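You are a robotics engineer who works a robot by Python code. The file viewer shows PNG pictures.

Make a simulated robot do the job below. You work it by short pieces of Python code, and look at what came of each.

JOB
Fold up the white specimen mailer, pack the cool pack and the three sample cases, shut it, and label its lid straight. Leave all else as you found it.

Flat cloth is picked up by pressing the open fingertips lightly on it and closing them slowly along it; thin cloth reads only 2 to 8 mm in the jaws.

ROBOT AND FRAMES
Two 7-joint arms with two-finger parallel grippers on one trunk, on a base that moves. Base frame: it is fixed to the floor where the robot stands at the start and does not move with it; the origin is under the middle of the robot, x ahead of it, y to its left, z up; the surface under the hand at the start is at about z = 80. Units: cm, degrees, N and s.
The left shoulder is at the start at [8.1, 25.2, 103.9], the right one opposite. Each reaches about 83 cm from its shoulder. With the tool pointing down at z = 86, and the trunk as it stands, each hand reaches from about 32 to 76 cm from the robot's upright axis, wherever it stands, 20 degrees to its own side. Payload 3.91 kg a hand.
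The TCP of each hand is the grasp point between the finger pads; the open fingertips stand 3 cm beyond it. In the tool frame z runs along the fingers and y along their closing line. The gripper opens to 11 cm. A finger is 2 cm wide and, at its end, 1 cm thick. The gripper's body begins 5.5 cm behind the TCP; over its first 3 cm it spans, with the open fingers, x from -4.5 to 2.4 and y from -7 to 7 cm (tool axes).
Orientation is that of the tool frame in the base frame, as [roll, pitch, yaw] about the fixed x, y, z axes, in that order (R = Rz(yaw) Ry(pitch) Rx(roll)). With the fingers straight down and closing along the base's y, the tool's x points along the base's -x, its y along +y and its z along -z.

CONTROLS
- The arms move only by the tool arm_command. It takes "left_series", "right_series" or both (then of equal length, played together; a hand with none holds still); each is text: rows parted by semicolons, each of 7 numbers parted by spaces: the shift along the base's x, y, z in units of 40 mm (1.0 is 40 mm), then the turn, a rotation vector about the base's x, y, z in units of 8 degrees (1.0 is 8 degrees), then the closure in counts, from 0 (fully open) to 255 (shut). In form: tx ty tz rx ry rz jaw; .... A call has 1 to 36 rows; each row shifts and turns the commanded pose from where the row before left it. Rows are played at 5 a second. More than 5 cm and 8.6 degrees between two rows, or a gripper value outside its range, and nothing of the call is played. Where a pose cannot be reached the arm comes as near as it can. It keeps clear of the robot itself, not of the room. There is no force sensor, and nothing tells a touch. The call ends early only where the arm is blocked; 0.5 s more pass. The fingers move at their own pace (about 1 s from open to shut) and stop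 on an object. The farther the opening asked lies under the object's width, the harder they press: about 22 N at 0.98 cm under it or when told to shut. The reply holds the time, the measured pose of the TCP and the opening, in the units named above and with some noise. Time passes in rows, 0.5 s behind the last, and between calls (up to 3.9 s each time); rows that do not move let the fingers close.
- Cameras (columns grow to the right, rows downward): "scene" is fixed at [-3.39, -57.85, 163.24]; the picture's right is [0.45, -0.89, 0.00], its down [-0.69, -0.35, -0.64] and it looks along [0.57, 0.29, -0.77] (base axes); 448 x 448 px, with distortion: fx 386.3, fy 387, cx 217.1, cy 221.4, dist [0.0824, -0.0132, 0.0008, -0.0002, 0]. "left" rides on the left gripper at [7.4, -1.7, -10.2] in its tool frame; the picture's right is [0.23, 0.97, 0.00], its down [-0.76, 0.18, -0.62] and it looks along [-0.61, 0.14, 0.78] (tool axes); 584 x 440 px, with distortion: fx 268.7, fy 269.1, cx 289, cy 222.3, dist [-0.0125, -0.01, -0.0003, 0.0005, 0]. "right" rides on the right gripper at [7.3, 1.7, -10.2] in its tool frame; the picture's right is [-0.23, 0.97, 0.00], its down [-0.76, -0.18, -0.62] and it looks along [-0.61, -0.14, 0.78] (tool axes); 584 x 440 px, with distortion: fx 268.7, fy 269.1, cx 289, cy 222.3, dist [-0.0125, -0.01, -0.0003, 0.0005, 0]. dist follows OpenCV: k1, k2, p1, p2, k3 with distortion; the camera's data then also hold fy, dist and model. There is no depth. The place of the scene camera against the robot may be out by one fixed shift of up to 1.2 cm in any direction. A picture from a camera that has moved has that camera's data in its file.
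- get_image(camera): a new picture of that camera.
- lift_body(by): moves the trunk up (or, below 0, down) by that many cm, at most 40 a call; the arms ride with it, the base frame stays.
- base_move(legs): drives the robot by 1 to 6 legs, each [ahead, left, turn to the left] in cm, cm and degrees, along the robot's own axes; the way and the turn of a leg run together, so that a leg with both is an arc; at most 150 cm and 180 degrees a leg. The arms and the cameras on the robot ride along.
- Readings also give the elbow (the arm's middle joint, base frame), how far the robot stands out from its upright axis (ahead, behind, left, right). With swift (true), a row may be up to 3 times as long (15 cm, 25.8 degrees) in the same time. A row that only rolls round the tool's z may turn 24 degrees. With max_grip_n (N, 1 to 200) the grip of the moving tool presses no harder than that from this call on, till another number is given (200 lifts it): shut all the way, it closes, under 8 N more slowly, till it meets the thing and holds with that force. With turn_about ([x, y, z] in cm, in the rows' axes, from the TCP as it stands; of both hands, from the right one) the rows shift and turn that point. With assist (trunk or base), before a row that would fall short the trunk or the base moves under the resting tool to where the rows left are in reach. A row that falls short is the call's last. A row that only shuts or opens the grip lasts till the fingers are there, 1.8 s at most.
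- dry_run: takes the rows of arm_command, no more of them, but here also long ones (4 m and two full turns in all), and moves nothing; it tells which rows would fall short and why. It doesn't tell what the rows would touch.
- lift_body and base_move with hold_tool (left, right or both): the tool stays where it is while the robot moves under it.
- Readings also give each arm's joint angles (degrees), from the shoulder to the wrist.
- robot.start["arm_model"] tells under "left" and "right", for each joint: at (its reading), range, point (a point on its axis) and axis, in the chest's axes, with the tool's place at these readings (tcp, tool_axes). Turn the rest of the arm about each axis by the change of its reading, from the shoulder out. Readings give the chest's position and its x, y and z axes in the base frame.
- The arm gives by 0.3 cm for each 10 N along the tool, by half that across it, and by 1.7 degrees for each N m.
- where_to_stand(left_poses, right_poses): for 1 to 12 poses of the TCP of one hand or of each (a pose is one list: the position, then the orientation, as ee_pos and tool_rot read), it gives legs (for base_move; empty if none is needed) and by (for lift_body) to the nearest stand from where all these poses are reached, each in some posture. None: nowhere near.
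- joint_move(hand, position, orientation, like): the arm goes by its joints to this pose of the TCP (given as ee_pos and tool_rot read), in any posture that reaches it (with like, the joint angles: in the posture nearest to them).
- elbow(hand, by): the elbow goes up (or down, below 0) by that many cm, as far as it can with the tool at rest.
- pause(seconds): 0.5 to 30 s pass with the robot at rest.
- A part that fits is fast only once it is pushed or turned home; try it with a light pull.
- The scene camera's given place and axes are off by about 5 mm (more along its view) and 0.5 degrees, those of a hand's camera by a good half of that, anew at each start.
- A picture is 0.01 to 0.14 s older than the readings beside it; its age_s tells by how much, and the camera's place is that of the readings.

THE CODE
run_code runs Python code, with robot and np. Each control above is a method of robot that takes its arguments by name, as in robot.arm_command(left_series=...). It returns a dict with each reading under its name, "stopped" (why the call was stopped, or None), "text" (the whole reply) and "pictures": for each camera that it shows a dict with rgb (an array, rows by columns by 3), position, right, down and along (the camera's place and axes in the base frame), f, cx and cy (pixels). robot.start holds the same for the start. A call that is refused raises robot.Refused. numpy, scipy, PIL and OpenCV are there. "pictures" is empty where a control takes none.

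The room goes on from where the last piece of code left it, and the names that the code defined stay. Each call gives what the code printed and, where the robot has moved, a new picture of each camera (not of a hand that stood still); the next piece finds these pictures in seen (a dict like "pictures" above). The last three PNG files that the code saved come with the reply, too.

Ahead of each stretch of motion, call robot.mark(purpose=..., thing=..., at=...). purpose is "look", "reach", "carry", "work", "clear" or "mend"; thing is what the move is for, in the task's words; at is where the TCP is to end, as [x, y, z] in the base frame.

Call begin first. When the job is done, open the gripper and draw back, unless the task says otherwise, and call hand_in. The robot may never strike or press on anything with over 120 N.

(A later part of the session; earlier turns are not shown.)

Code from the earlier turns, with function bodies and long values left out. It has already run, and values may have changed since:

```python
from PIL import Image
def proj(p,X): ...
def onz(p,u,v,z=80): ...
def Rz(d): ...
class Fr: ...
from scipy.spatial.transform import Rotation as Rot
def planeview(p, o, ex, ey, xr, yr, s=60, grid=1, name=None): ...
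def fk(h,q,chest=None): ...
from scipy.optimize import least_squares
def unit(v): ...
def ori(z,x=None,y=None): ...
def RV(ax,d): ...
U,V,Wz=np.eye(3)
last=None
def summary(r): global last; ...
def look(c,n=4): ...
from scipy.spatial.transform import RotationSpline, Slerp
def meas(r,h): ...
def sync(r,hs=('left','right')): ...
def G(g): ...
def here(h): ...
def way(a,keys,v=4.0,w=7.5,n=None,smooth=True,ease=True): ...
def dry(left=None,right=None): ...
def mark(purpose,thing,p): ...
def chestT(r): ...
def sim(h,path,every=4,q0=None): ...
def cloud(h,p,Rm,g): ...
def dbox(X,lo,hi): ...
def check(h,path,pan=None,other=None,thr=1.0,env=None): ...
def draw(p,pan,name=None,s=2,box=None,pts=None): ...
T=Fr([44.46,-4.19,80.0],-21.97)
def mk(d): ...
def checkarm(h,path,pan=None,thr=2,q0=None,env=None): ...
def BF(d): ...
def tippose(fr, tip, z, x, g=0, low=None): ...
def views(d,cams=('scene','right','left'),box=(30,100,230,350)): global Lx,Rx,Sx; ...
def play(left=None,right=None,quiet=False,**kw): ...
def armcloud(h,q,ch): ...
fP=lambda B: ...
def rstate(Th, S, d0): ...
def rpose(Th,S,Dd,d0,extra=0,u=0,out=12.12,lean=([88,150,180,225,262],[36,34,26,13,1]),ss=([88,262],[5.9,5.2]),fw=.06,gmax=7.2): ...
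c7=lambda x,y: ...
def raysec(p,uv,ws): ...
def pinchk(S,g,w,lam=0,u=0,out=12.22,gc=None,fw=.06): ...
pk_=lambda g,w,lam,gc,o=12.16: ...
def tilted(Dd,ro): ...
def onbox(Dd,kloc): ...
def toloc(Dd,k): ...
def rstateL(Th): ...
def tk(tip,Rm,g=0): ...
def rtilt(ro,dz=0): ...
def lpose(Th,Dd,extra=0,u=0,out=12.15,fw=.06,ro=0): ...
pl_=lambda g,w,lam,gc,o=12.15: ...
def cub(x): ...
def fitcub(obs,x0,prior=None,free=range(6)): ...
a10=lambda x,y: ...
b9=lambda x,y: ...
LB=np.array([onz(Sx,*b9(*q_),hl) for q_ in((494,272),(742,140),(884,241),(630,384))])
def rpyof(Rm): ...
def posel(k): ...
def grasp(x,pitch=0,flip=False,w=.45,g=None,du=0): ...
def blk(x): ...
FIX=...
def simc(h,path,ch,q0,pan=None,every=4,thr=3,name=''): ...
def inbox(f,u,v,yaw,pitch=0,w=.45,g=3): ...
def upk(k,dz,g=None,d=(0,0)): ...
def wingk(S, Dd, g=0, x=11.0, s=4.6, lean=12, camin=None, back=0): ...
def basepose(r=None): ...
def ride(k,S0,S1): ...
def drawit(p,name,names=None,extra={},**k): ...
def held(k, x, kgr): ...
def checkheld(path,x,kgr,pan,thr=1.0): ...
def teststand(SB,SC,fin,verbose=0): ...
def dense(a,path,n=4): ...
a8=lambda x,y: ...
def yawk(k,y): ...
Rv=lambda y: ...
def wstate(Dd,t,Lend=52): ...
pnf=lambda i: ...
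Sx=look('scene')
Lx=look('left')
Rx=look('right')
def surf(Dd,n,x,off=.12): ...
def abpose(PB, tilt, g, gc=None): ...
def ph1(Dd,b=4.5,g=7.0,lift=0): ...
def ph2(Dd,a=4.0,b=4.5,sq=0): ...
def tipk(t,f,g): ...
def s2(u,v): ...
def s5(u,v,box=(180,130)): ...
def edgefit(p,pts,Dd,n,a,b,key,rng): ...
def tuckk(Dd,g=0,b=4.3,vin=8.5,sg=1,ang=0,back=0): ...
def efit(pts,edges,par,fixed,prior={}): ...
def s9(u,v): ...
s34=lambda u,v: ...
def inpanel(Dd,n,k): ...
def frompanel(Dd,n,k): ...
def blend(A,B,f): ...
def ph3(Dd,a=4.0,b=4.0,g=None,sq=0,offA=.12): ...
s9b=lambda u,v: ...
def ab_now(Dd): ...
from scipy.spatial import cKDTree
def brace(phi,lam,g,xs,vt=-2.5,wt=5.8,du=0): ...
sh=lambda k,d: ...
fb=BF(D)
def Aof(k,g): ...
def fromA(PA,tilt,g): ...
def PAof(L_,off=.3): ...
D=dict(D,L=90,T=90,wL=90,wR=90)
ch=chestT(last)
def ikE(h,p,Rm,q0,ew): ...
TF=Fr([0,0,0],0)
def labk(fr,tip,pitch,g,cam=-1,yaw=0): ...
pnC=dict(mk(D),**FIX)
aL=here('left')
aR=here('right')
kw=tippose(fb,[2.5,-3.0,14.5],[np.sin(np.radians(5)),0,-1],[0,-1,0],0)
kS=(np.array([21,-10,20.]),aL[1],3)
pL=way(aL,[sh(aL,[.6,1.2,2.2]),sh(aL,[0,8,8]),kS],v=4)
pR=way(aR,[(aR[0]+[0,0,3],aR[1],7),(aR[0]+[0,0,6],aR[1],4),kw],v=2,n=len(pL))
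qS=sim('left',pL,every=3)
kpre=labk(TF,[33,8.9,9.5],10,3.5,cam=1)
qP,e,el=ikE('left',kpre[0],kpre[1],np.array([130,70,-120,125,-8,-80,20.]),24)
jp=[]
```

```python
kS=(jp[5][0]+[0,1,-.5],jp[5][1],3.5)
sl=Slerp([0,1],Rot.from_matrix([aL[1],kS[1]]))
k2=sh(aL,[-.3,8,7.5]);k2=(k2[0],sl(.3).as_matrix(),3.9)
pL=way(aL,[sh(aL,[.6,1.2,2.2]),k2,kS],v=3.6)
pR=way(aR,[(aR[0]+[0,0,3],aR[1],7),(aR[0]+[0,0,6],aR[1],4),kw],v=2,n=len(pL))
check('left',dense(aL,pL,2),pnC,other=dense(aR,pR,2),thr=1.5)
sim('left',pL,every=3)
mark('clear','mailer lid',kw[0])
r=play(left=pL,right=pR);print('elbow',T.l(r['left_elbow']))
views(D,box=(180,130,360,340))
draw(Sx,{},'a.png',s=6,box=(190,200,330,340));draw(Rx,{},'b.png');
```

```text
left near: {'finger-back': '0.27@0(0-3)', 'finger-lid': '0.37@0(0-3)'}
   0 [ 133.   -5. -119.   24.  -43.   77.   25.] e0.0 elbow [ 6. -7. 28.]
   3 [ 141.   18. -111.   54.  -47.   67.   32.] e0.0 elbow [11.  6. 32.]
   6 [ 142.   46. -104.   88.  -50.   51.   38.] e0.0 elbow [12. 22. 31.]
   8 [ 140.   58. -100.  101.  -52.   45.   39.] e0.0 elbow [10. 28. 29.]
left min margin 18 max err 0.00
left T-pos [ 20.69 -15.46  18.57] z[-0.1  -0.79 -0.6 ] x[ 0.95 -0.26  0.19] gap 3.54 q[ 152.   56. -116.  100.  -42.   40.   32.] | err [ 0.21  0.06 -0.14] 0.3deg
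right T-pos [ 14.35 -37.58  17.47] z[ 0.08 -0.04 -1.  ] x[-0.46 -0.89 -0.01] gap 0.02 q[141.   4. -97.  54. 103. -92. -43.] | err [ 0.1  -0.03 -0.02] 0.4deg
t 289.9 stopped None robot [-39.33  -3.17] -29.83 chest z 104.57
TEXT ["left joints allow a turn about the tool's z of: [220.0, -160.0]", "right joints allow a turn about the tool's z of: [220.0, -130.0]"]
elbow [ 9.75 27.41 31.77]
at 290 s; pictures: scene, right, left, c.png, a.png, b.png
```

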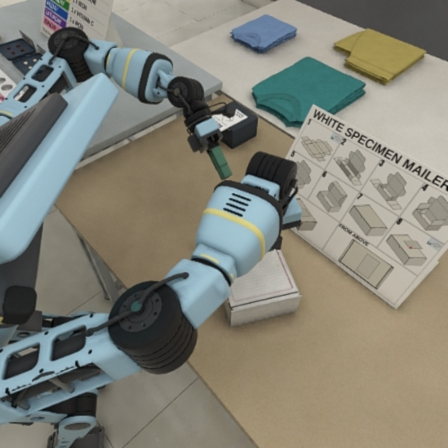

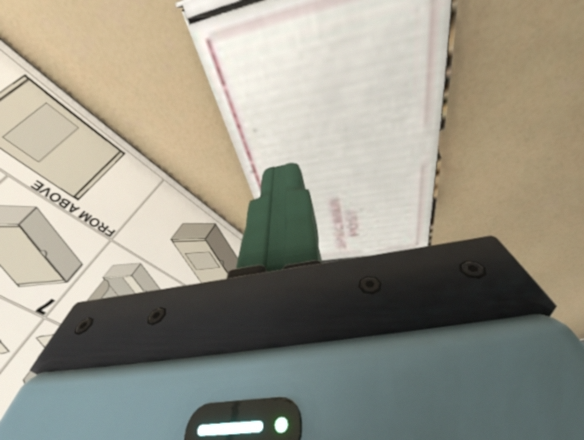

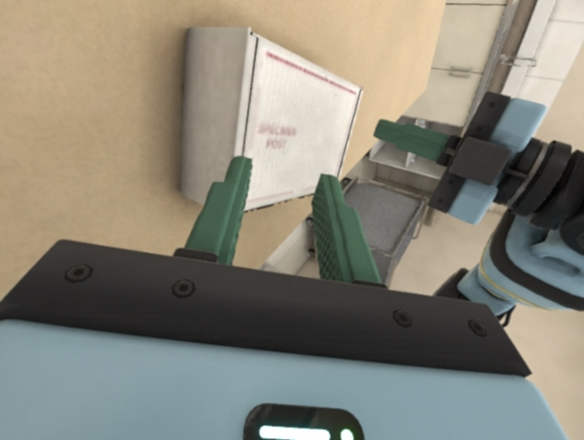

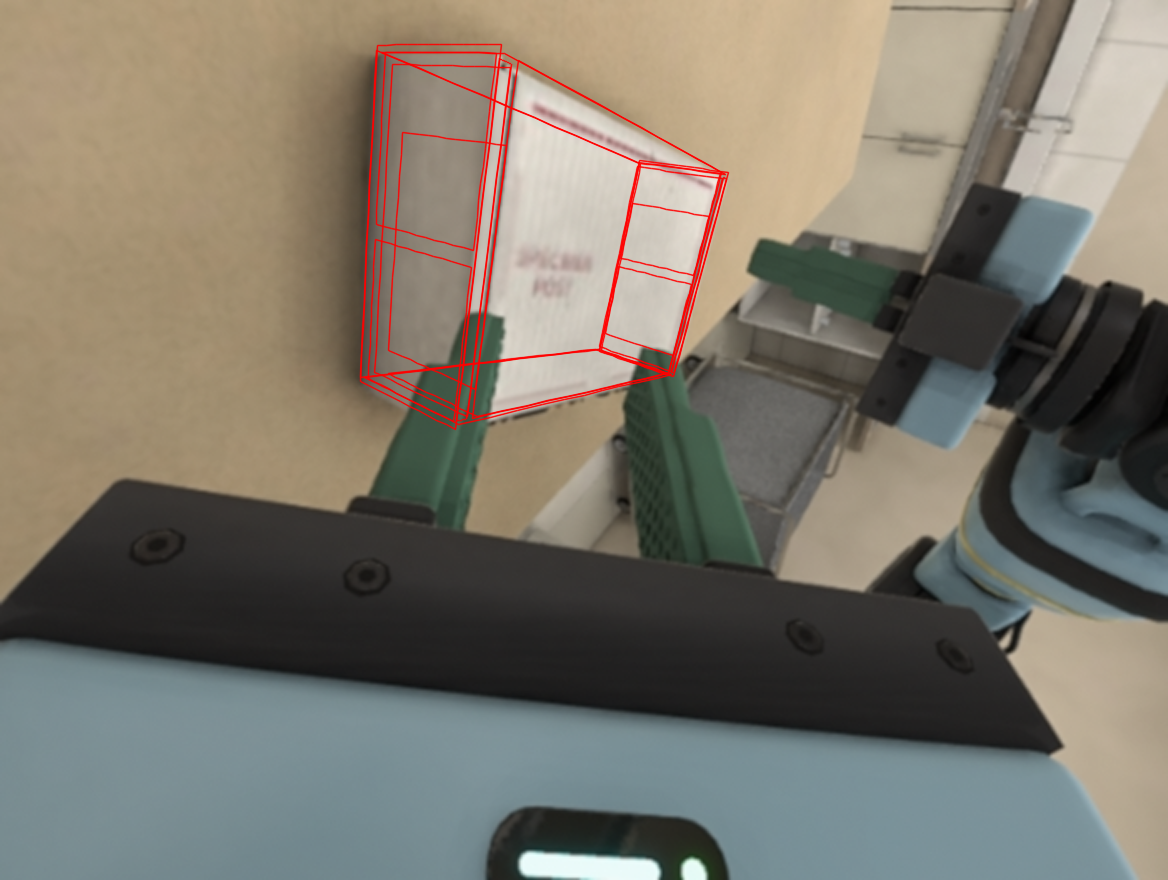

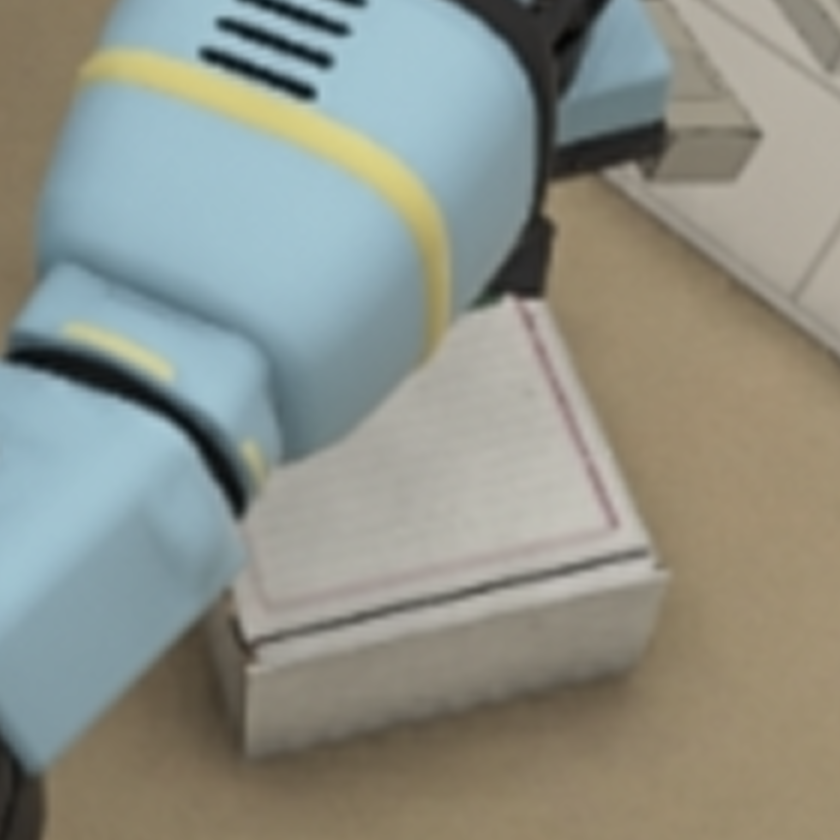

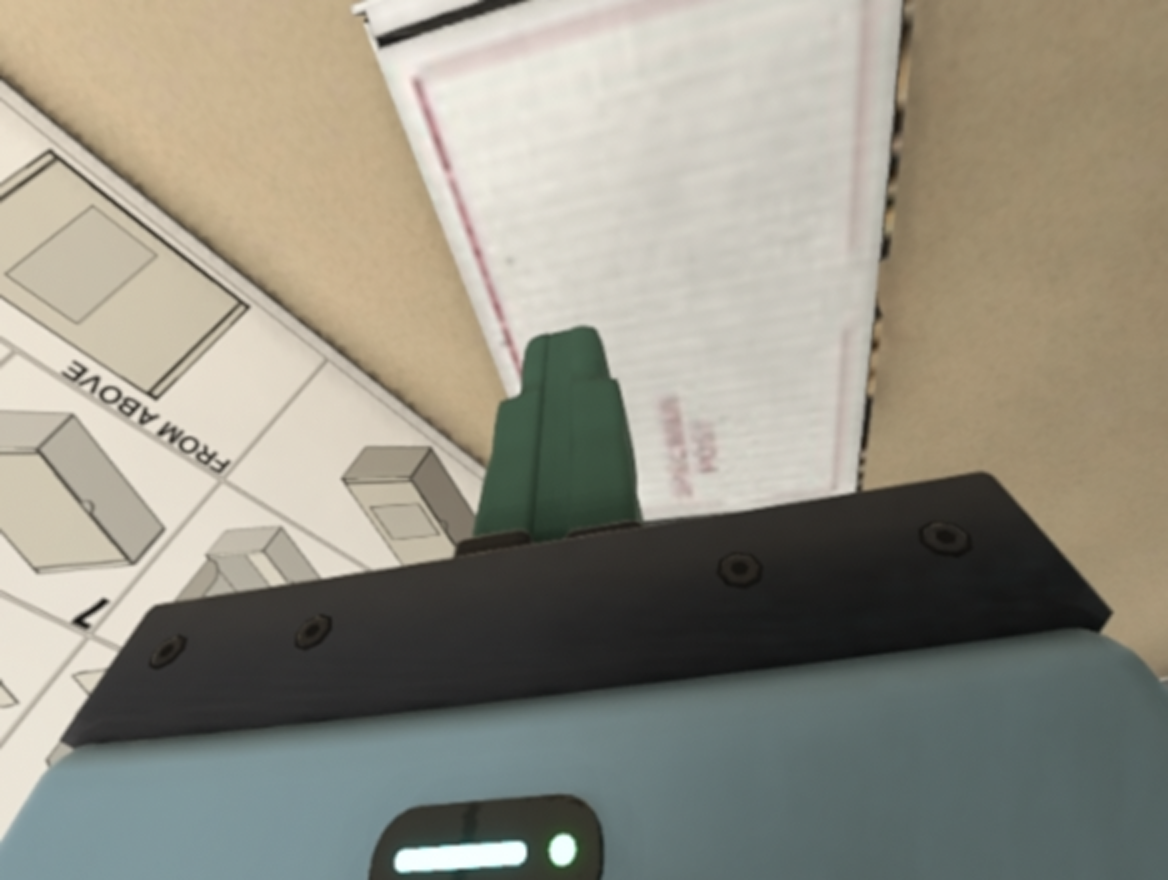

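```python
i1=planeview(Rx,fb.w([0,0,7.8]),-fb.R[:,1],-fb.R[:,0],(-13.5,13.5),(-9.5,9.5),s=36)
i2=planeview(Lx,fb.w([0,0,7.8]),-fb.R[:,1],-fb.R[:,0],(-13.5,13.5),(-9.5,9.5),s=36)
Image.fromarray(np.vstack([i1,i2])).save('a.png')
Rm,o,lo,hi=FIX['card'];print(Rm,o,lo,hi)
ex=np.array([0,-1.,0]);ey=-unit(np.array([13.5,0,27.]))
planeview(Rx,[31.5,-20.7,0],ex,ey,(15,43),(-12,1),s=40,name='b.png');
```

```text
[[ 0.03  0.44 -0.9 ]
 [-1.    0.01 -0.03]
 [ 0.    0.9   0.44]] [ 31.46 -20.7    0.  ] [ 0.   0.  -0.3] [41.8 30.6  0.3]
at 290 s; pictures: a.png, b.png
```

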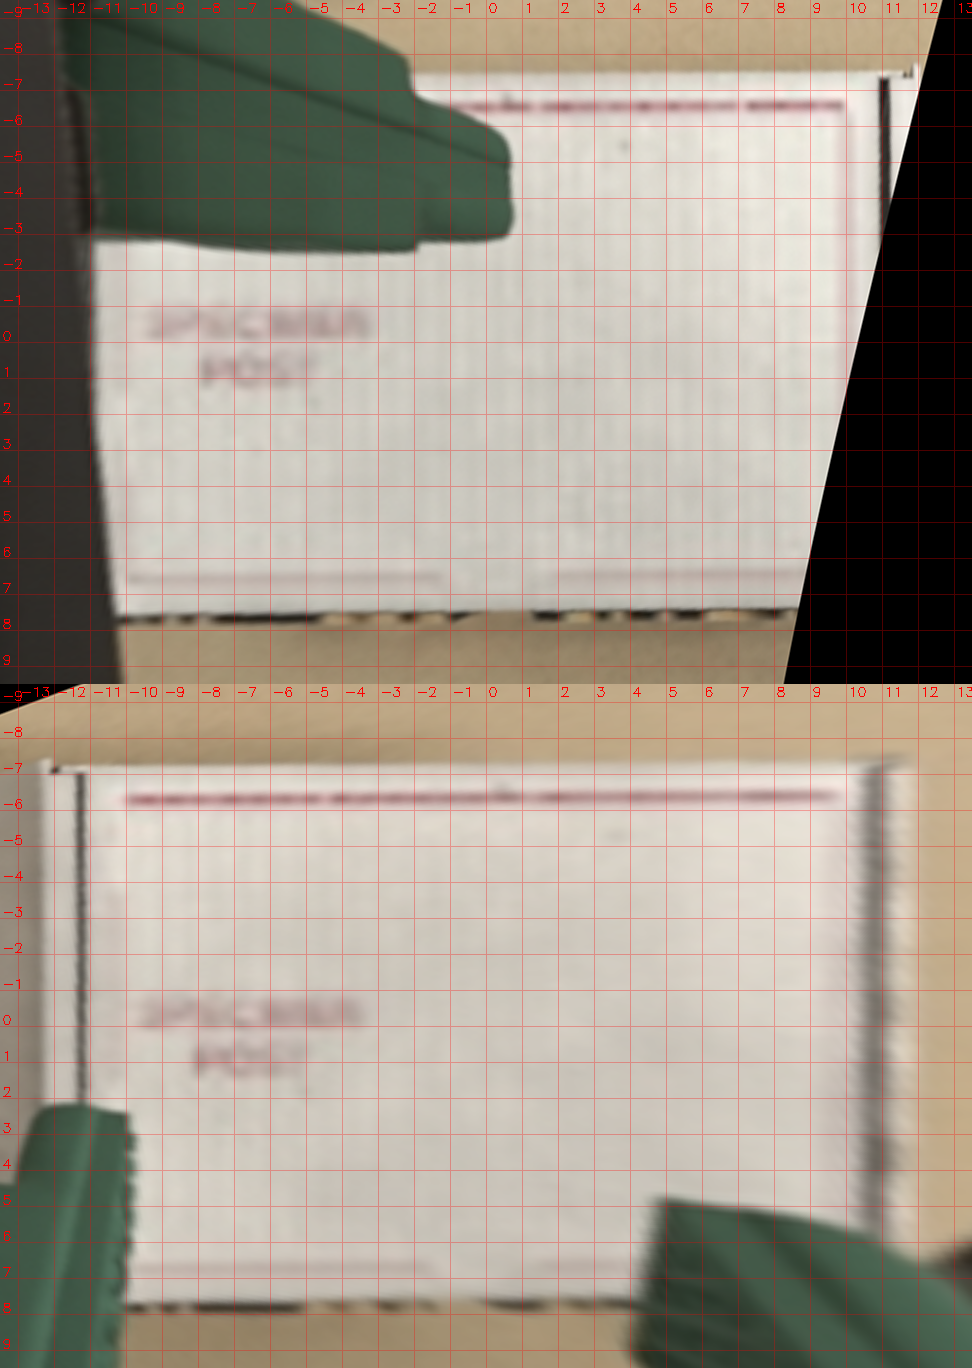

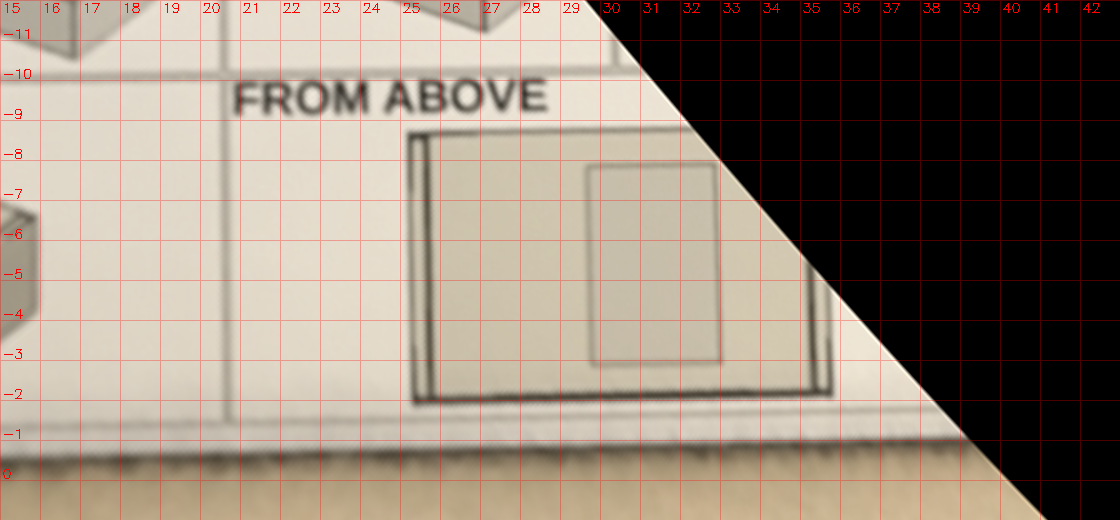

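```python
c=fb.w([-.1,.1,0]);D=dict(D,u=c[0],v=c[1],yaw=D['yaw']+.3);fb=BF(D);pnC=dict(mk(D),**FIX)
ch=chestT(last)
kpre=labk(TF,[32.5,9.0,12.0],14,3.5,cam=1,yaw=-1)
qP,e,el=ikE('left',kpre[0],kpre[1],np.array([130,70,-120,125,-8,-80,20.]),26);print(qP.round(0),e,el)
qS=np.array(last['left_joint angles']);jp=[]
for f in np.linspace(0,1,21):
    q=qS+(qP-qS)*f;p,Rm,ps=fk('left',q,ch);jp.append((p,Rm,3.5))
check('left',jp,pnC,other=[here('right')],thr=6)
pl=posel(kpre)
mark('reach','label',kpre[0])
r=robot.joint_move(hand='left',position=pl[:3],orientation=pl[3:],like=[round(float(x),1) for x in qP]);sync(r,('left',));summary(r);print('elbow',T.l(r['left_elbow']),r['text'][-300:])
Sx=look('scene');Lx=look('left')
draw(Lx,{},'b.png',pts=LB);draw(Sx,{},'a.png',s=8,box=(170,80,280,170),pts=LB);
```

```text
[ 153.   78. -135.  131.    5.  -77.   13.] 2.4868995751603507e-14 [ 3.52 37.98 26.  ]
left near: {}
left T-pos [29.6   9.05 12.62] z[ 0.97 -0.02 -0.24] x[0.02 1.   0.  ] gap 3.54 q[ 146.   80. -126.  131.    5.  -77.   11.] | err [0. 0. 0.] 0.0deg
right T-pos [ 14.33 -37.56  17.47] z[ 0.08 -0.04 -1.  ] x[-0.46 -0.89 -0.01] gap 0.02 q[141.   4. -97.  54. 103. -91. -43.] | err [ 0.07 -0.01 -0.02] 0.4deg
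t 293.6 stopped None robot [-39.33  -3.17] -29.83 chest z 104.6
elbow [ 3.4  38.14 25.07]  -91.4, -43.2]
right_elbow: [12.03, -39.21, 112.7]
trunk travel left (down, up): [-29.5, 21.9]
robot x, y, heading: [6.8, 7.58, -51.8]
stands out: [69.1, 31.6, 64.7, 31.7]
chest position: [10.48, 2.4, 104.6]
chest axes: [[0.5135, -0.6532, -0.5565], [0.7861, 0.618, -0.0001], [0.344, -0.4375, 0.8308]]
at 294 s; pictures: scene, left, b.png, a.png
```

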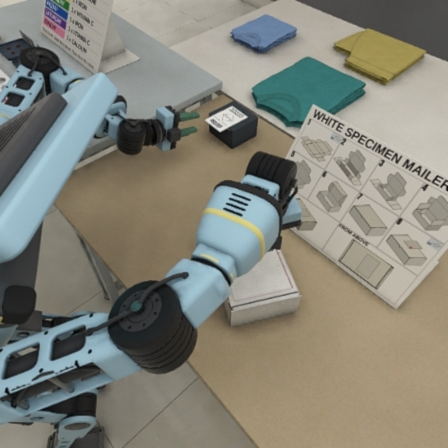

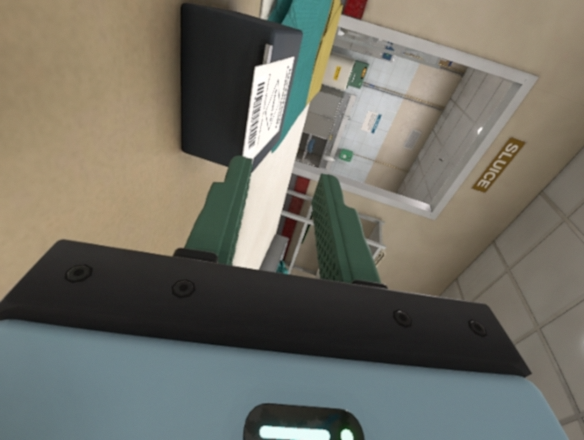

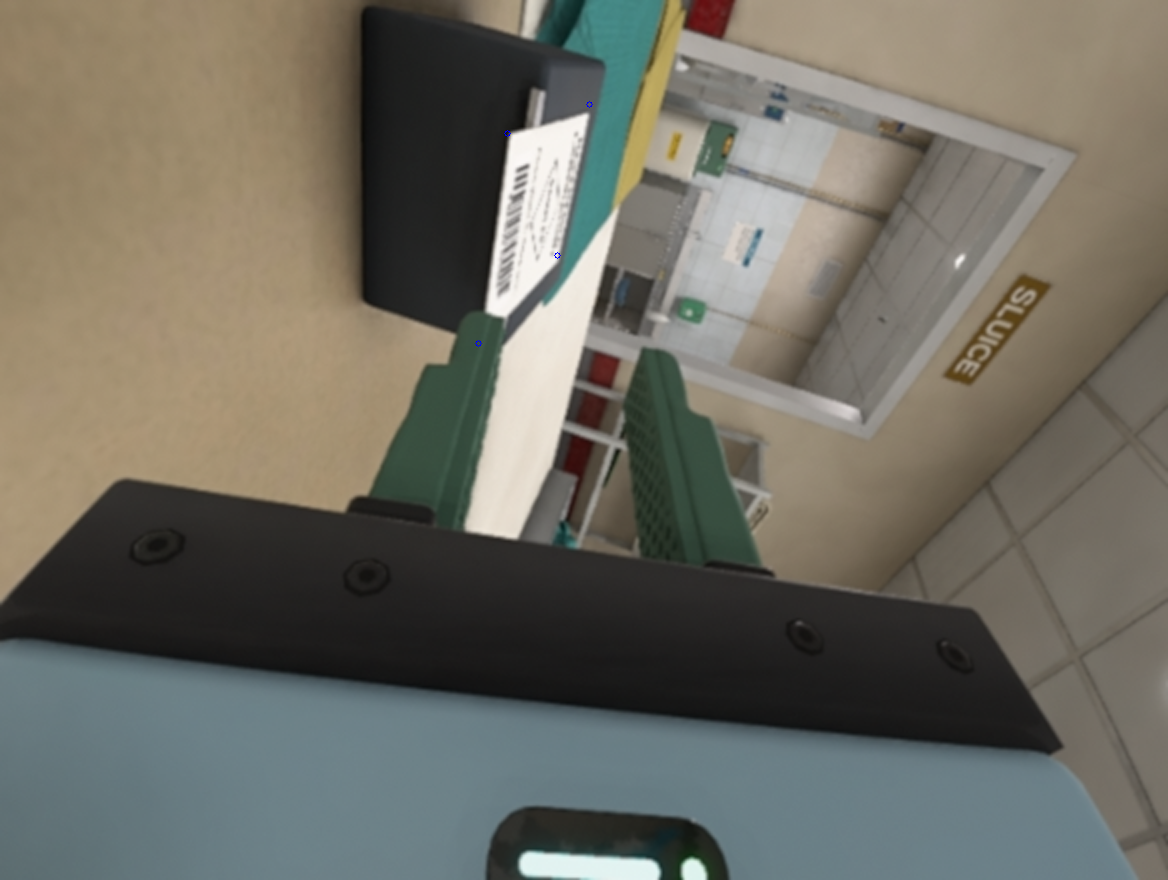

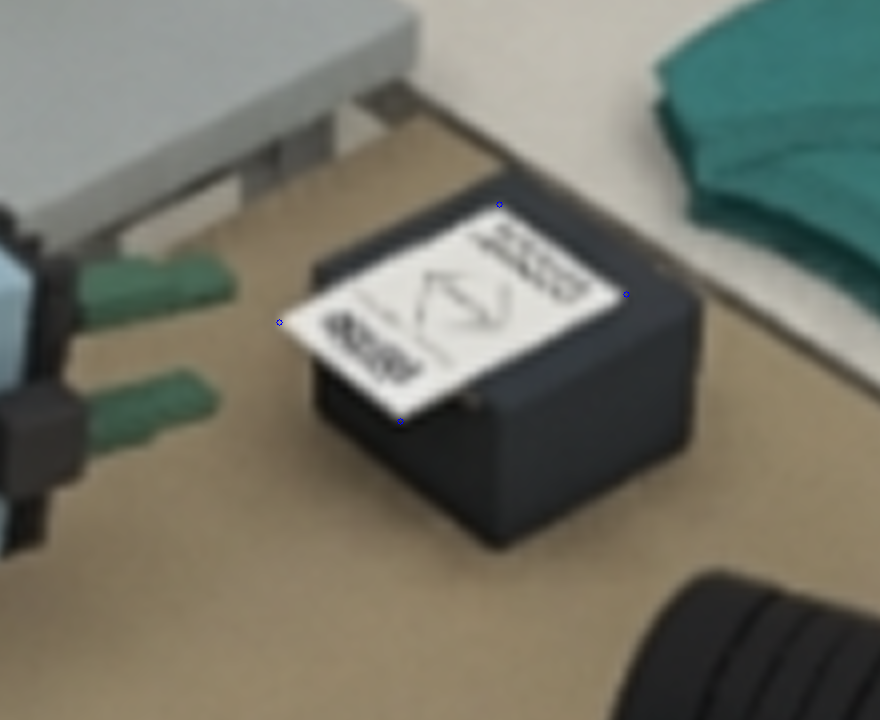

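```python
s8=lambda u,v:np.array([(u+.5)/8-.5+170,(v+.5)/8-.5+80])
draw(Lx,{},'b.png',s=7,box=(225,35,315,185))
def labc(x):
    Rm=Rz(x[3])@RV(V,x[6]);return np.array([x[:3]+Rm@[a*x[4]/2,b*x[5]/2,0] for a,b in((-1,1),(1,1),(1,-1),(-1,-1))])
ob=[(Sx,s8(280,321),0),(Sx,s8(499,206),1),(Sx,s8(624,294),2),(Sx,s8(401,420),3),(Lx,s2(510,134),0),(Lx,s2(587,113),1),(Lx,s2(557,263),2)]
print(Lx['position'] if 'position' in Lx else Lx.keys())
for p,uv,i in ob: print(i,onz(p,*uv,7.2))
```

```text
[19.68 16.4  13.68]
0 [38.77 12.77  7.2 ]
1 [50.38 12.75  7.2 ]
2 [50.18  5.16  7.2 ]
3 [38.35  5.07  7.2 ]
0 [38.99 12.67  7.2 ]
1 [50.47 12.4   7.2 ]
2 [50.57  4.49  7.2 ]
at 294 s; pictures: b.png
```

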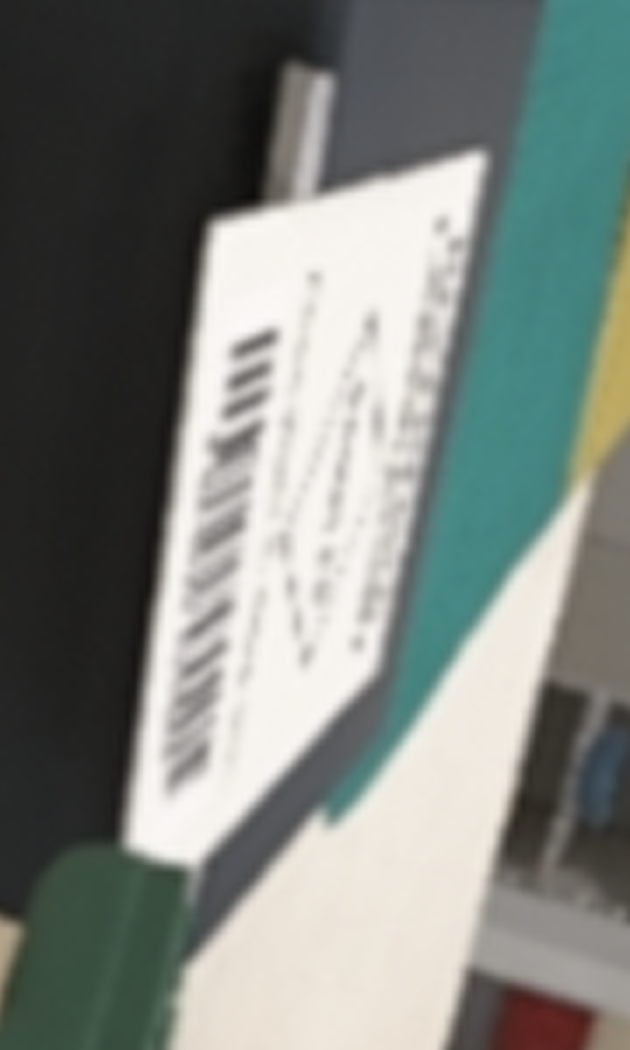

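```python
s7=lambda u,v:np.array([(u+.5)/7-.5+225,(v+.5)/7-.5+35])
ob=[(Sx,s8(280,321),0),(Sx,s8(499,206),1),(Sx,s8(624,294),2),(Sx,s8(401,420),3),(Lx,s7(208,217),0),(Lx,s7(489,149),1),(Lx,s7(383,673),2)]
def rs(x):
    C=labc(np.r_[x[:6],0]);out=[]
    for p,uv,i in ob: out+=list(proj(p,C[i]+(np.r_[x[6:8],0] if p is Sx else 0))[0]-uv)
    for uv,(i,j) in((s7(124,845),(0,3)),(s7(203,860),(2,3))):
        A_,B_=proj(Lx,C[[i,j]]);t=unit(B_-A_);e=uv-A_;out.append(t[0]*e[1]-t[1]*e[0])
    return out+list(x[6:8]/.3)
s=least_squares(rs,[44.5,8.9,7.2,-1,11.7,7.7,0,0]);print(s.x,np.round(s.fun,1));XL=np.r_[s.x[:6],0];print(labc(XL))
print('bar',onz(Lx,*s7(290,62),XL[2]-.15),onz(Lx,*s7(335,75),XL[2]-.1))
FL=Fr([XL[0],XL[1],0],XL[3])
kg=labk(FL,[-XL[4]/2+1.6,0,XL[2]],4,2.2,cam=1);k1=labk(FL,[-XL[4]/2-1.3,0,XL[2]+.2],4,2.6,cam=1)
pL=way(here('left'),[k1],v=2.2)+way(k1,[kg],v=1.2)
check('left',dense(here('left'),pL,2),pnC,thr=1.6);checkarm('left',pL,pnC,thr=6);sim('left',pL,every=2);dry(left=pL)
```

```text
[44.18  8.83  7.37 -1.5  11.74  7.71  0.06 -0.06] [-0.7 -0.1  0.2  0.1  0.5  0.3 -0.2 -0.4  0.2  0.2 -0.  -0.2 -0.6 -0.1  0.2 -0.2  0.2 -0.2]
[[38.42 12.84  7.37]
 [50.15 12.53  7.37]
 [49.95  4.82  7.37]
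 [38.22  5.13  7.37]]
bar [40.66 13.95  7.22] [42.12 13.78  7.27]
left near: {'body-table': '0.98@15(7-15)'}
left arm near: {'table': '5.2@7'}
   0 [ 140.   79. -123.  129.    1.  -76.   13.] e0.0 elbow [ 4. 38. 24.]
   2 [ 128.   75. -119.  120.  -13.  -75.   22.] e0.0 elbow [ 5. 36. 23.]
   4 [ 122.   74. -115.  117.  -16.  -73.   23.] e0.0 elbow [ 6. 36. 22.]
   6 [ 119.   73. -111.  113.  -16.  -70.   23.] e0.0 elbow [ 6. 35. 21.]
   7 [ 118.   73. -110.  112.  -16.  -70.   23.] e0.0 elbow [ 6. 35. 21.]
left min margin 15 max err 0.00
8 rows: every row is in reach
at 294 s; pictures: scene
```

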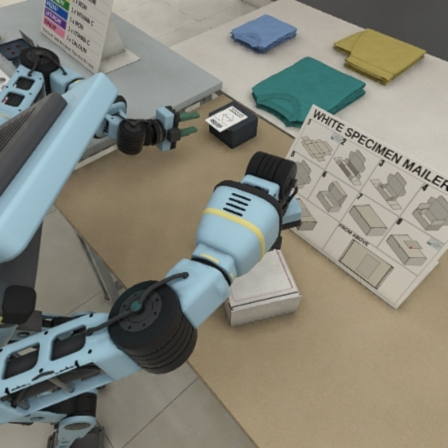

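```python
kg=labk(FL,[-XL[4]/2+1.6,0,XL[2]],3.5,2.4,cam=1);k1=labk(FL,[-XL[4]/2-1.5,0,XL[2]+.3],4,2.8,cam=1)
pL=way(here('left'),[k1,kg],v=1.8)
mark('reach','label',kg[0])
r=play(left=pL);print('elbow',T.l(r['left_elbow']))
Sx=look('scene');Lx=look('left')
draw(Lx,{},'b.png',pts=labc(XL));draw(Sx,{},'a.png',s=8,box=(170,80,280,170),pts=labc(XL));
```

```text
left T-pos [36.95  8.96  7.66] z[ 1.   -0.02 -0.06] x[ 0.02  1.   -0.  ] gap 2.45 q[ 128.   71. -122.  112.  -15.  -71.   26.] | err [ 0.03 -0.06  0.11] 0.2deg
right T-pos [ 14.34 -37.56  17.47] z[ 0.08 -0.04 -1.  ] x[-0.46 -0.89 -0.01] gap 0.02 q[141.   4. -97.  54. 103. -92. -43.] | err [ 0.09 -0.01 -0.02] 0.4deg
t 295.8 stopped None robot [-39.33  -3.17] -29.83 chest z 104.35
TEXT ["left joints allow a turn about the tool's z of: [210.0, -150.0]"]
elbow [ 6.67 34.5  22.84]
at 296 s; pictures: scene, left, b.png, a.png
```

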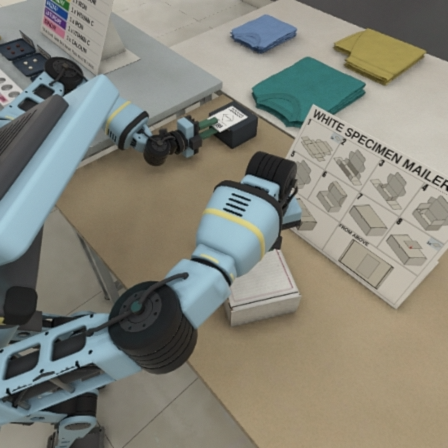

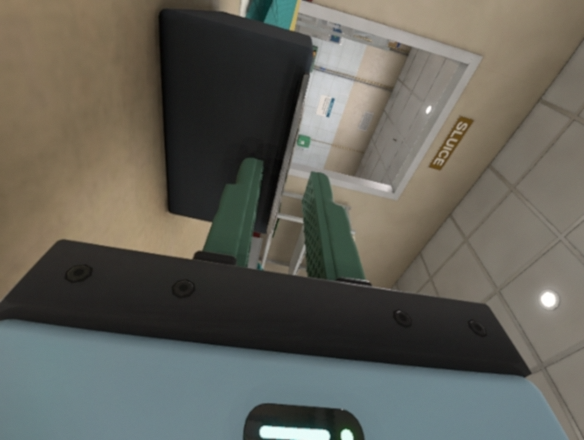

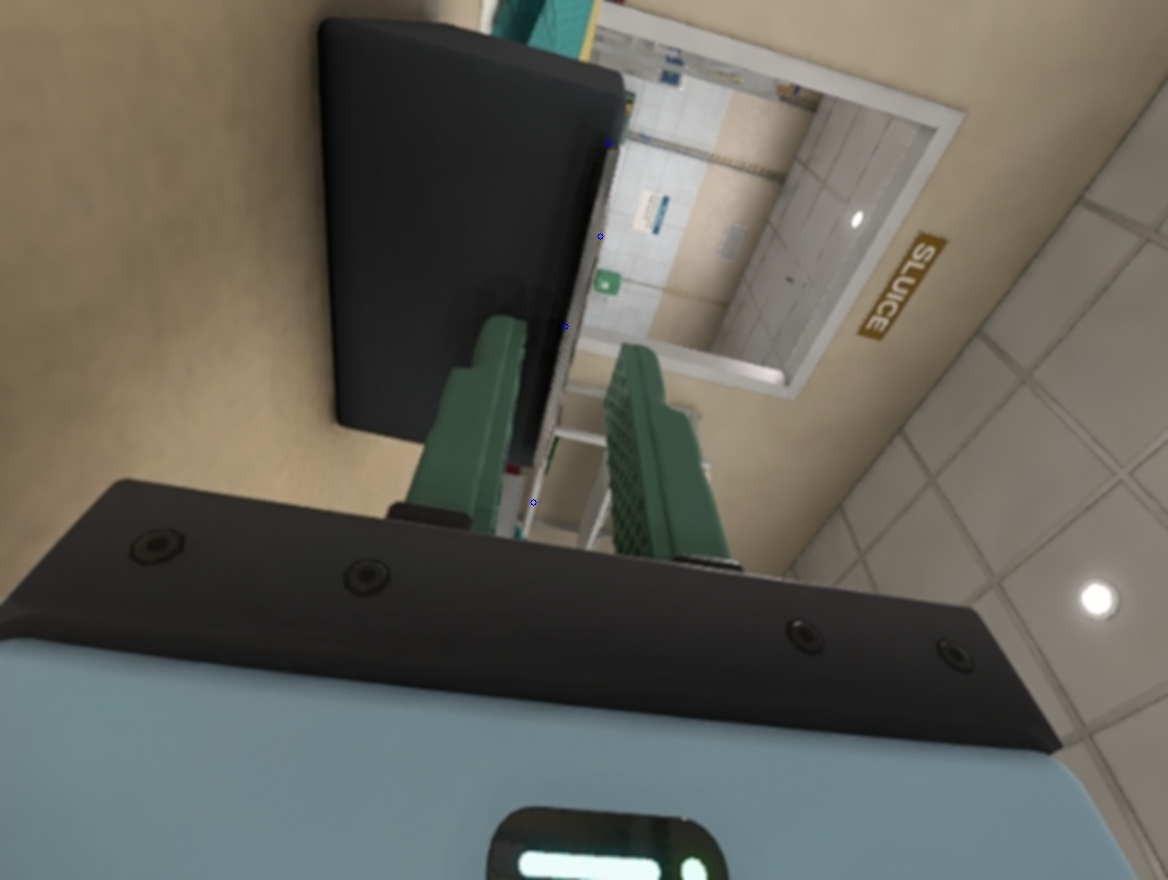

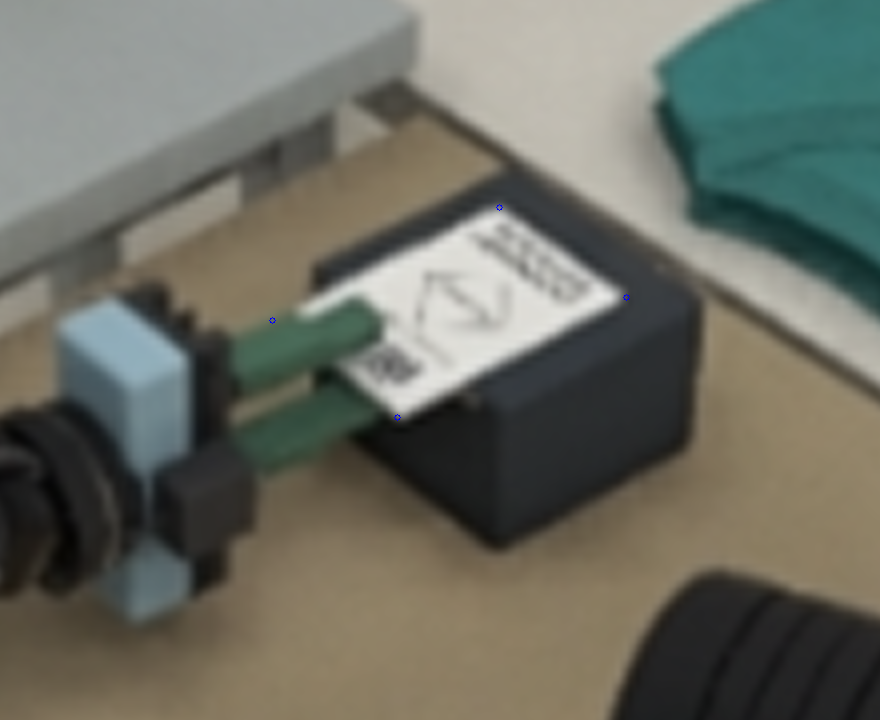

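```python
a=here('left');kc=(a[0],a[1],0)
r=play(left=[kc],quiet=True);print(r['left_finger_gap'])
kl1=(a[0]+FL.R@[-.3,0,1.5],a[1],0);kl2=(a[0]+FL.R@[-3,-.5,4.5],a[1],0)
mark('carry','label',kl2[0])
r=play(left=way(kc,[kl1,kl2],v=1.2));print('elbow',T.l(r['left_elbow']))
Sx=look('scene');Lx=look('left')
mk_=meas(last,'left')
LOC=(labc(XL)+[0,0,.05]-(a[0]+[.03,-.06,.11]))@a[1]
LOC[:,1]=0
draw(Lx,{},'b.png',pts=LOC@mk_[1].T+mk_[0]);draw(Sx,{},'a.png',s=8,box=(160,70,270,160),pts=LOC@mk_[1].T+mk_[0]);print(LOC)
```

```text
TEXT ["left joints allow a turn about the tool's z of: [210.0, -150.0]"]
0.04
left T-pos [33.85  8.52 12.16] z[ 1.   -0.02 -0.06] x[ 0.02  1.   -0.  ] gap 0.04 q[ 132.   75. -119.  121.  -11.  -75.   19.] | err [-0.06 -0.08  0.11] 0.2deg
right T-pos [ 14.34 -37.56  17.47] z[ 0.08 -0.04 -1.  ] x[-0.46 -0.89 -0.01] gap 0.02 q[140.   4. -97.  54. 103. -91. -43.] | err [ 0.09 -0.01 -0.02] 0.4deg
t 298.0 stopped None robot [-39.33  -3.17] -29.83 chest z 105.0
TEXT ["left joints allow a turn about the tool's z of: [200.0, -160.0]"]
elbow [ 5.38 36.43 23.92]
[[ 3.91  0.    1.38]
 [ 3.91  0.   13.09]
 [-3.79  0.   13.09]
 [-3.79  0.    1.38]]
at 298 s; pictures: scene, left, b.png, a.png
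```

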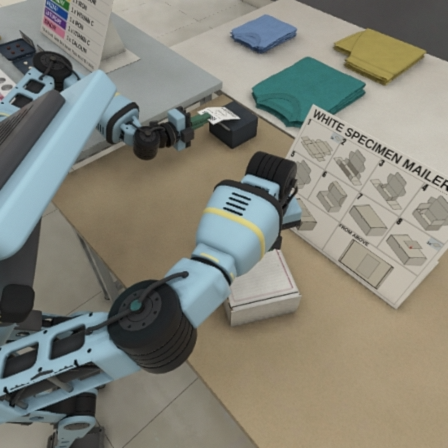

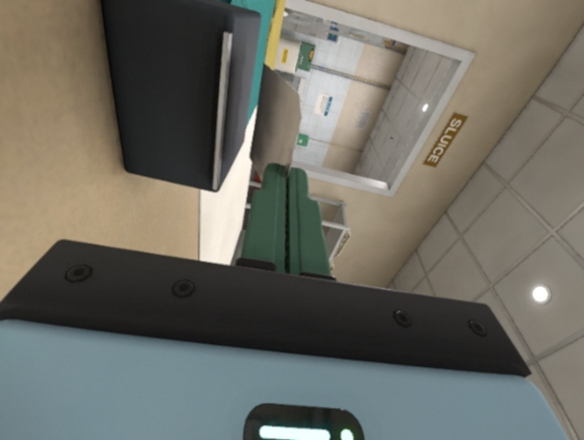

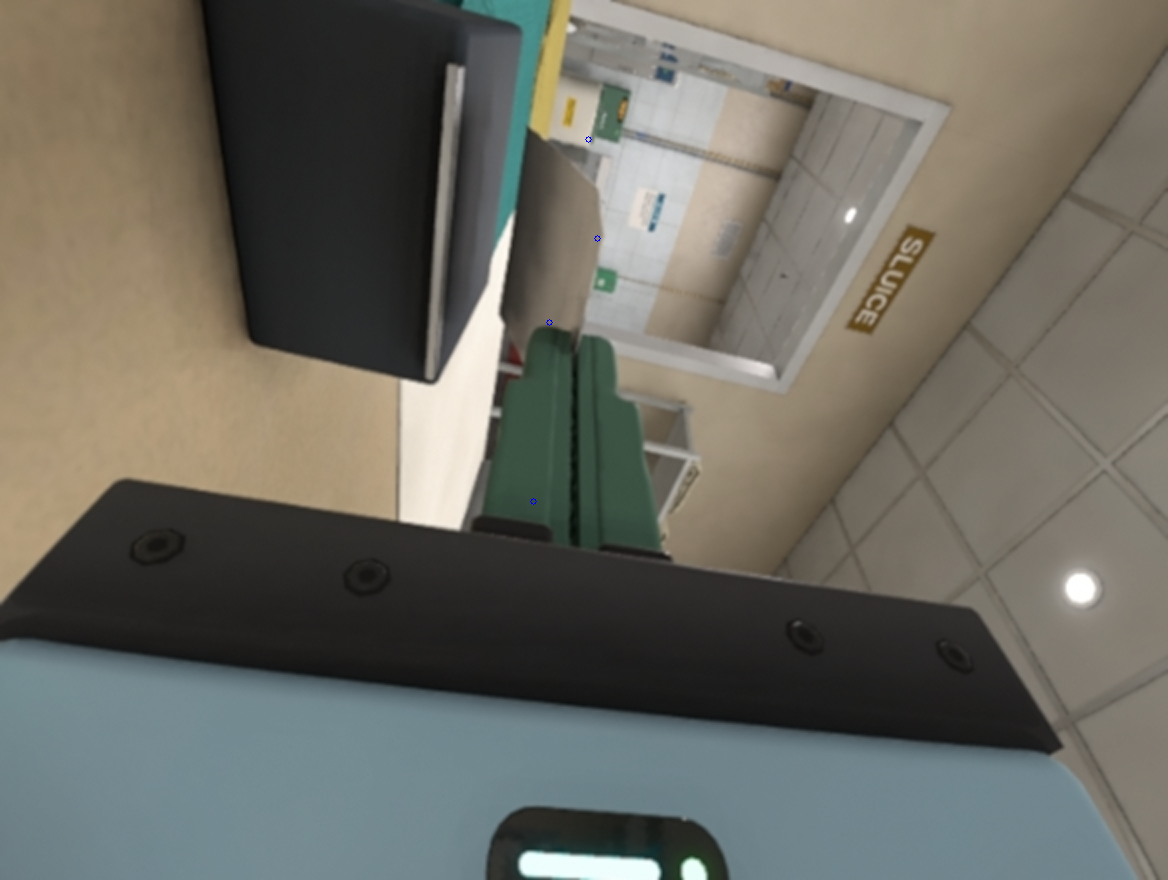

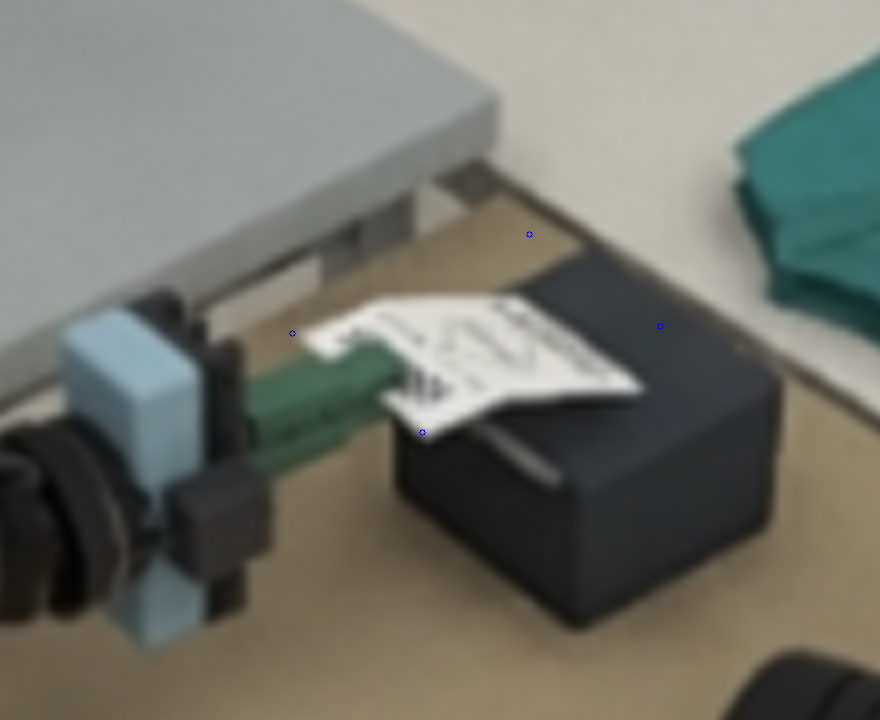

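```python
s8b=lambda u,v:np.array([(u+.5)/8-.5+160,(v+.5)/8-.5+70])
def tri(obs):
    s=least_squares(lambda X:np.concatenate([proj(p,X)[0]-uv for p,uv in obs]),[40,9,10.]);return s.x,np.round(s.fun,1)
for nm,a_,b_ in(('far-left',(520,296),(528,130)),('far-right',(643,390),(502,315)),('hinge-left',(378,298),(598,190))):
    X,res=tri([(Sx,s8b(*a_)),(Lx,s2(*b_))]);print(nm,X,res,(X-mk_[0])@mk_[1])
for a_ in((305,333),(432,440),(503,402)):
    X=onz(Sx,*s8b(*a_),12.0);print(X,(X-mk_[0])@mk_[1])
draw(Lx,{},'b.png',s=7,box=(235,50,325,200));draw(Sx,{},'a.png',s=16,box=(190,95,250,135));
```

```text
far-left [46.39 12.    9.13] [-0.2 -0.6 -0.1  0.1] [ 3.77 -2.23 12.62]
far-right [46.15  4.56  9.21] [-0.1 -1.4 -0.4  0.2] [-3.67 -2.17 12.55]
hinge-left [39.38 12.32 11.96] [-0.1 -0.4 -0.1  0. ] [3.92 0.15 5.44]
[35.75 12.19 12.  ] [ 3.71 -0.04  1.82]
[35.19  4.2  12.  ] [-4.29 -0.08  1.45]
[38.62  4.19 12.  ] [-4.22  0.14  4.87]
at 298 s; pictures: b.png, a.png
```

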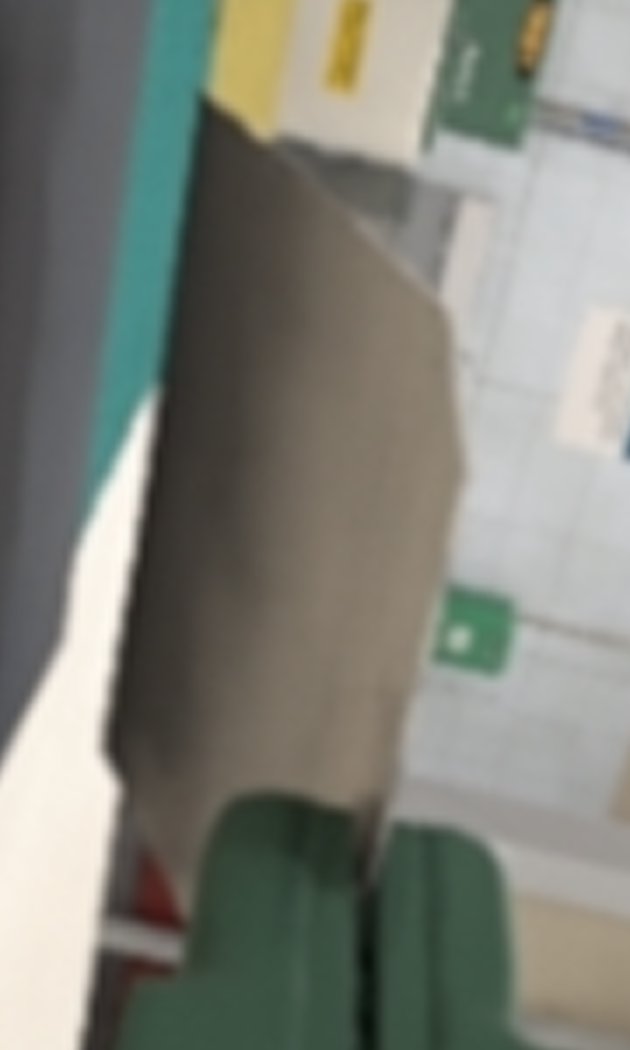

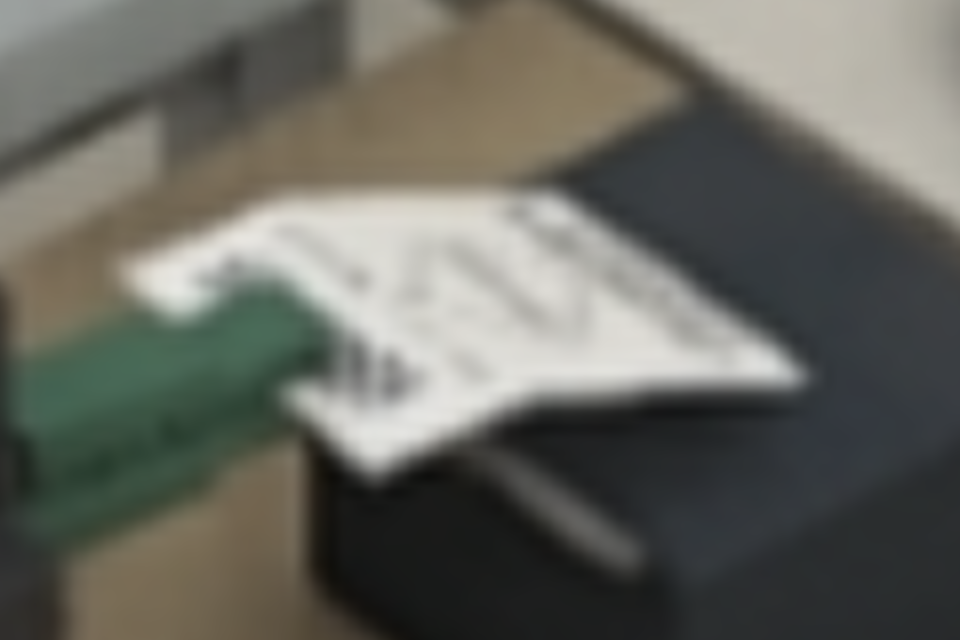

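```python
a=here('left')
kh=labk(fb,[-3.5,-1.95,12.7],5,0,cam=1)
sl=Slerp([0,1],Rot.from_matrix([a[1],kh[1]]))
keys=[(np.array([25,1,13.6]),sl(.3).as_matrix(),0),(fb.w([-7.5,12,13.8]),sl(.85).as_matrix(),0),kh]
pL=way(a,keys,v=3.2);print(len(pL))
dd=dense(a,pL,2)
check('left',dd,pnC,other=[here('right')],thr=3);checkarm('left',pL,pnC,thr=5)
LP=np.array([[x,y,z] for x in(-3.85,0,3.85) for y,z in((0,1.4),(0,5.3),(-1.1,9),(-2.2,12.6))])
tr=cKDTree(np.vstack(list(cloud('right',*here('right')).values())));out={}
for k in dd:
    X=LP@k[1].T+k[0]
    for n,(Rm,o,lo,hi) in pnC.items(): out[n]=min(out.get(n,99),dbox((X-o)@Rm,lo,hi).min())
    out['right']=min(out.get('right',99),tr.query(X)[0].min())
print({k:round(v,1) for k,v in out.items() if v<5})
kd=labk(fb,[-4.2,-1.95,9.4],7,0,cam=1);kb_=labk(fb,[-9,-1.95,10],7,0,cam=1)
qq=sim('left',pL+[kd,kb_],every=3);dry(left=pL+[kd,kb_])
qq=sim('left',pL,every=0);ch=chestT(last)
cl=armcloud('left',qq,ch);cr=armcloud('right',np.array(last['right_joint angles']),ch)
print('arm-arm',min(np.linalg.norm(c[0]-d[0])-c[1]-d[1] for c in cl for d in cr))
```

```text
17
left near: {}
left arm near: {}
{'back': np.float64(2.6), 'lid': np.float64(2.0), 'fearL': np.float64(4.9), 'bearL': np.float64(3.2), 'wingL': np.float64(2.8), 'outerL': np.float64(2.8), 'bridgeL': np.float64(2.7), 'innerL': np.float64(2.8), 'disp': np.float64(2.1), 'right': np.float64(3.1)}
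   0 [ 129.   76. -116.  123.  -12.  -76.   18.] e0.0 elbow [ 5. 36. 24.]
   3 [ 124.   71. -110.  135.  -11.  -86.   14.] e0.0 elbow [ 7. 34. 23.]
   6 [ 119.   58. -105.  139.  -10.  -98.   11.] e0.0 elbow [11. 28. 21.]
   9 [ 115.   42. -100.  137.  -10. -106.    7.] e0.0 elbow [13. 19. 19.]
   12 [ 112.   26.  -96.  128.  -10. -109.    4.] e0.0 elbow [12. 10. 17.]
   15 [ 109.   11.  -93.  115.  -11. -107.    1.] e0.0 elbow [10.  2. 15.]
   18 [ 102.    7.  -94.  118.  -16. -115.   -2.] e0.0 elbow [ 7. -0. 11.]
left min margin 0 max err 0.00
19 rows: every row is in reach
left min margin 5 max err 0.00
arm-arm 17.63357087393708
at 298 s; pictures: scene
```

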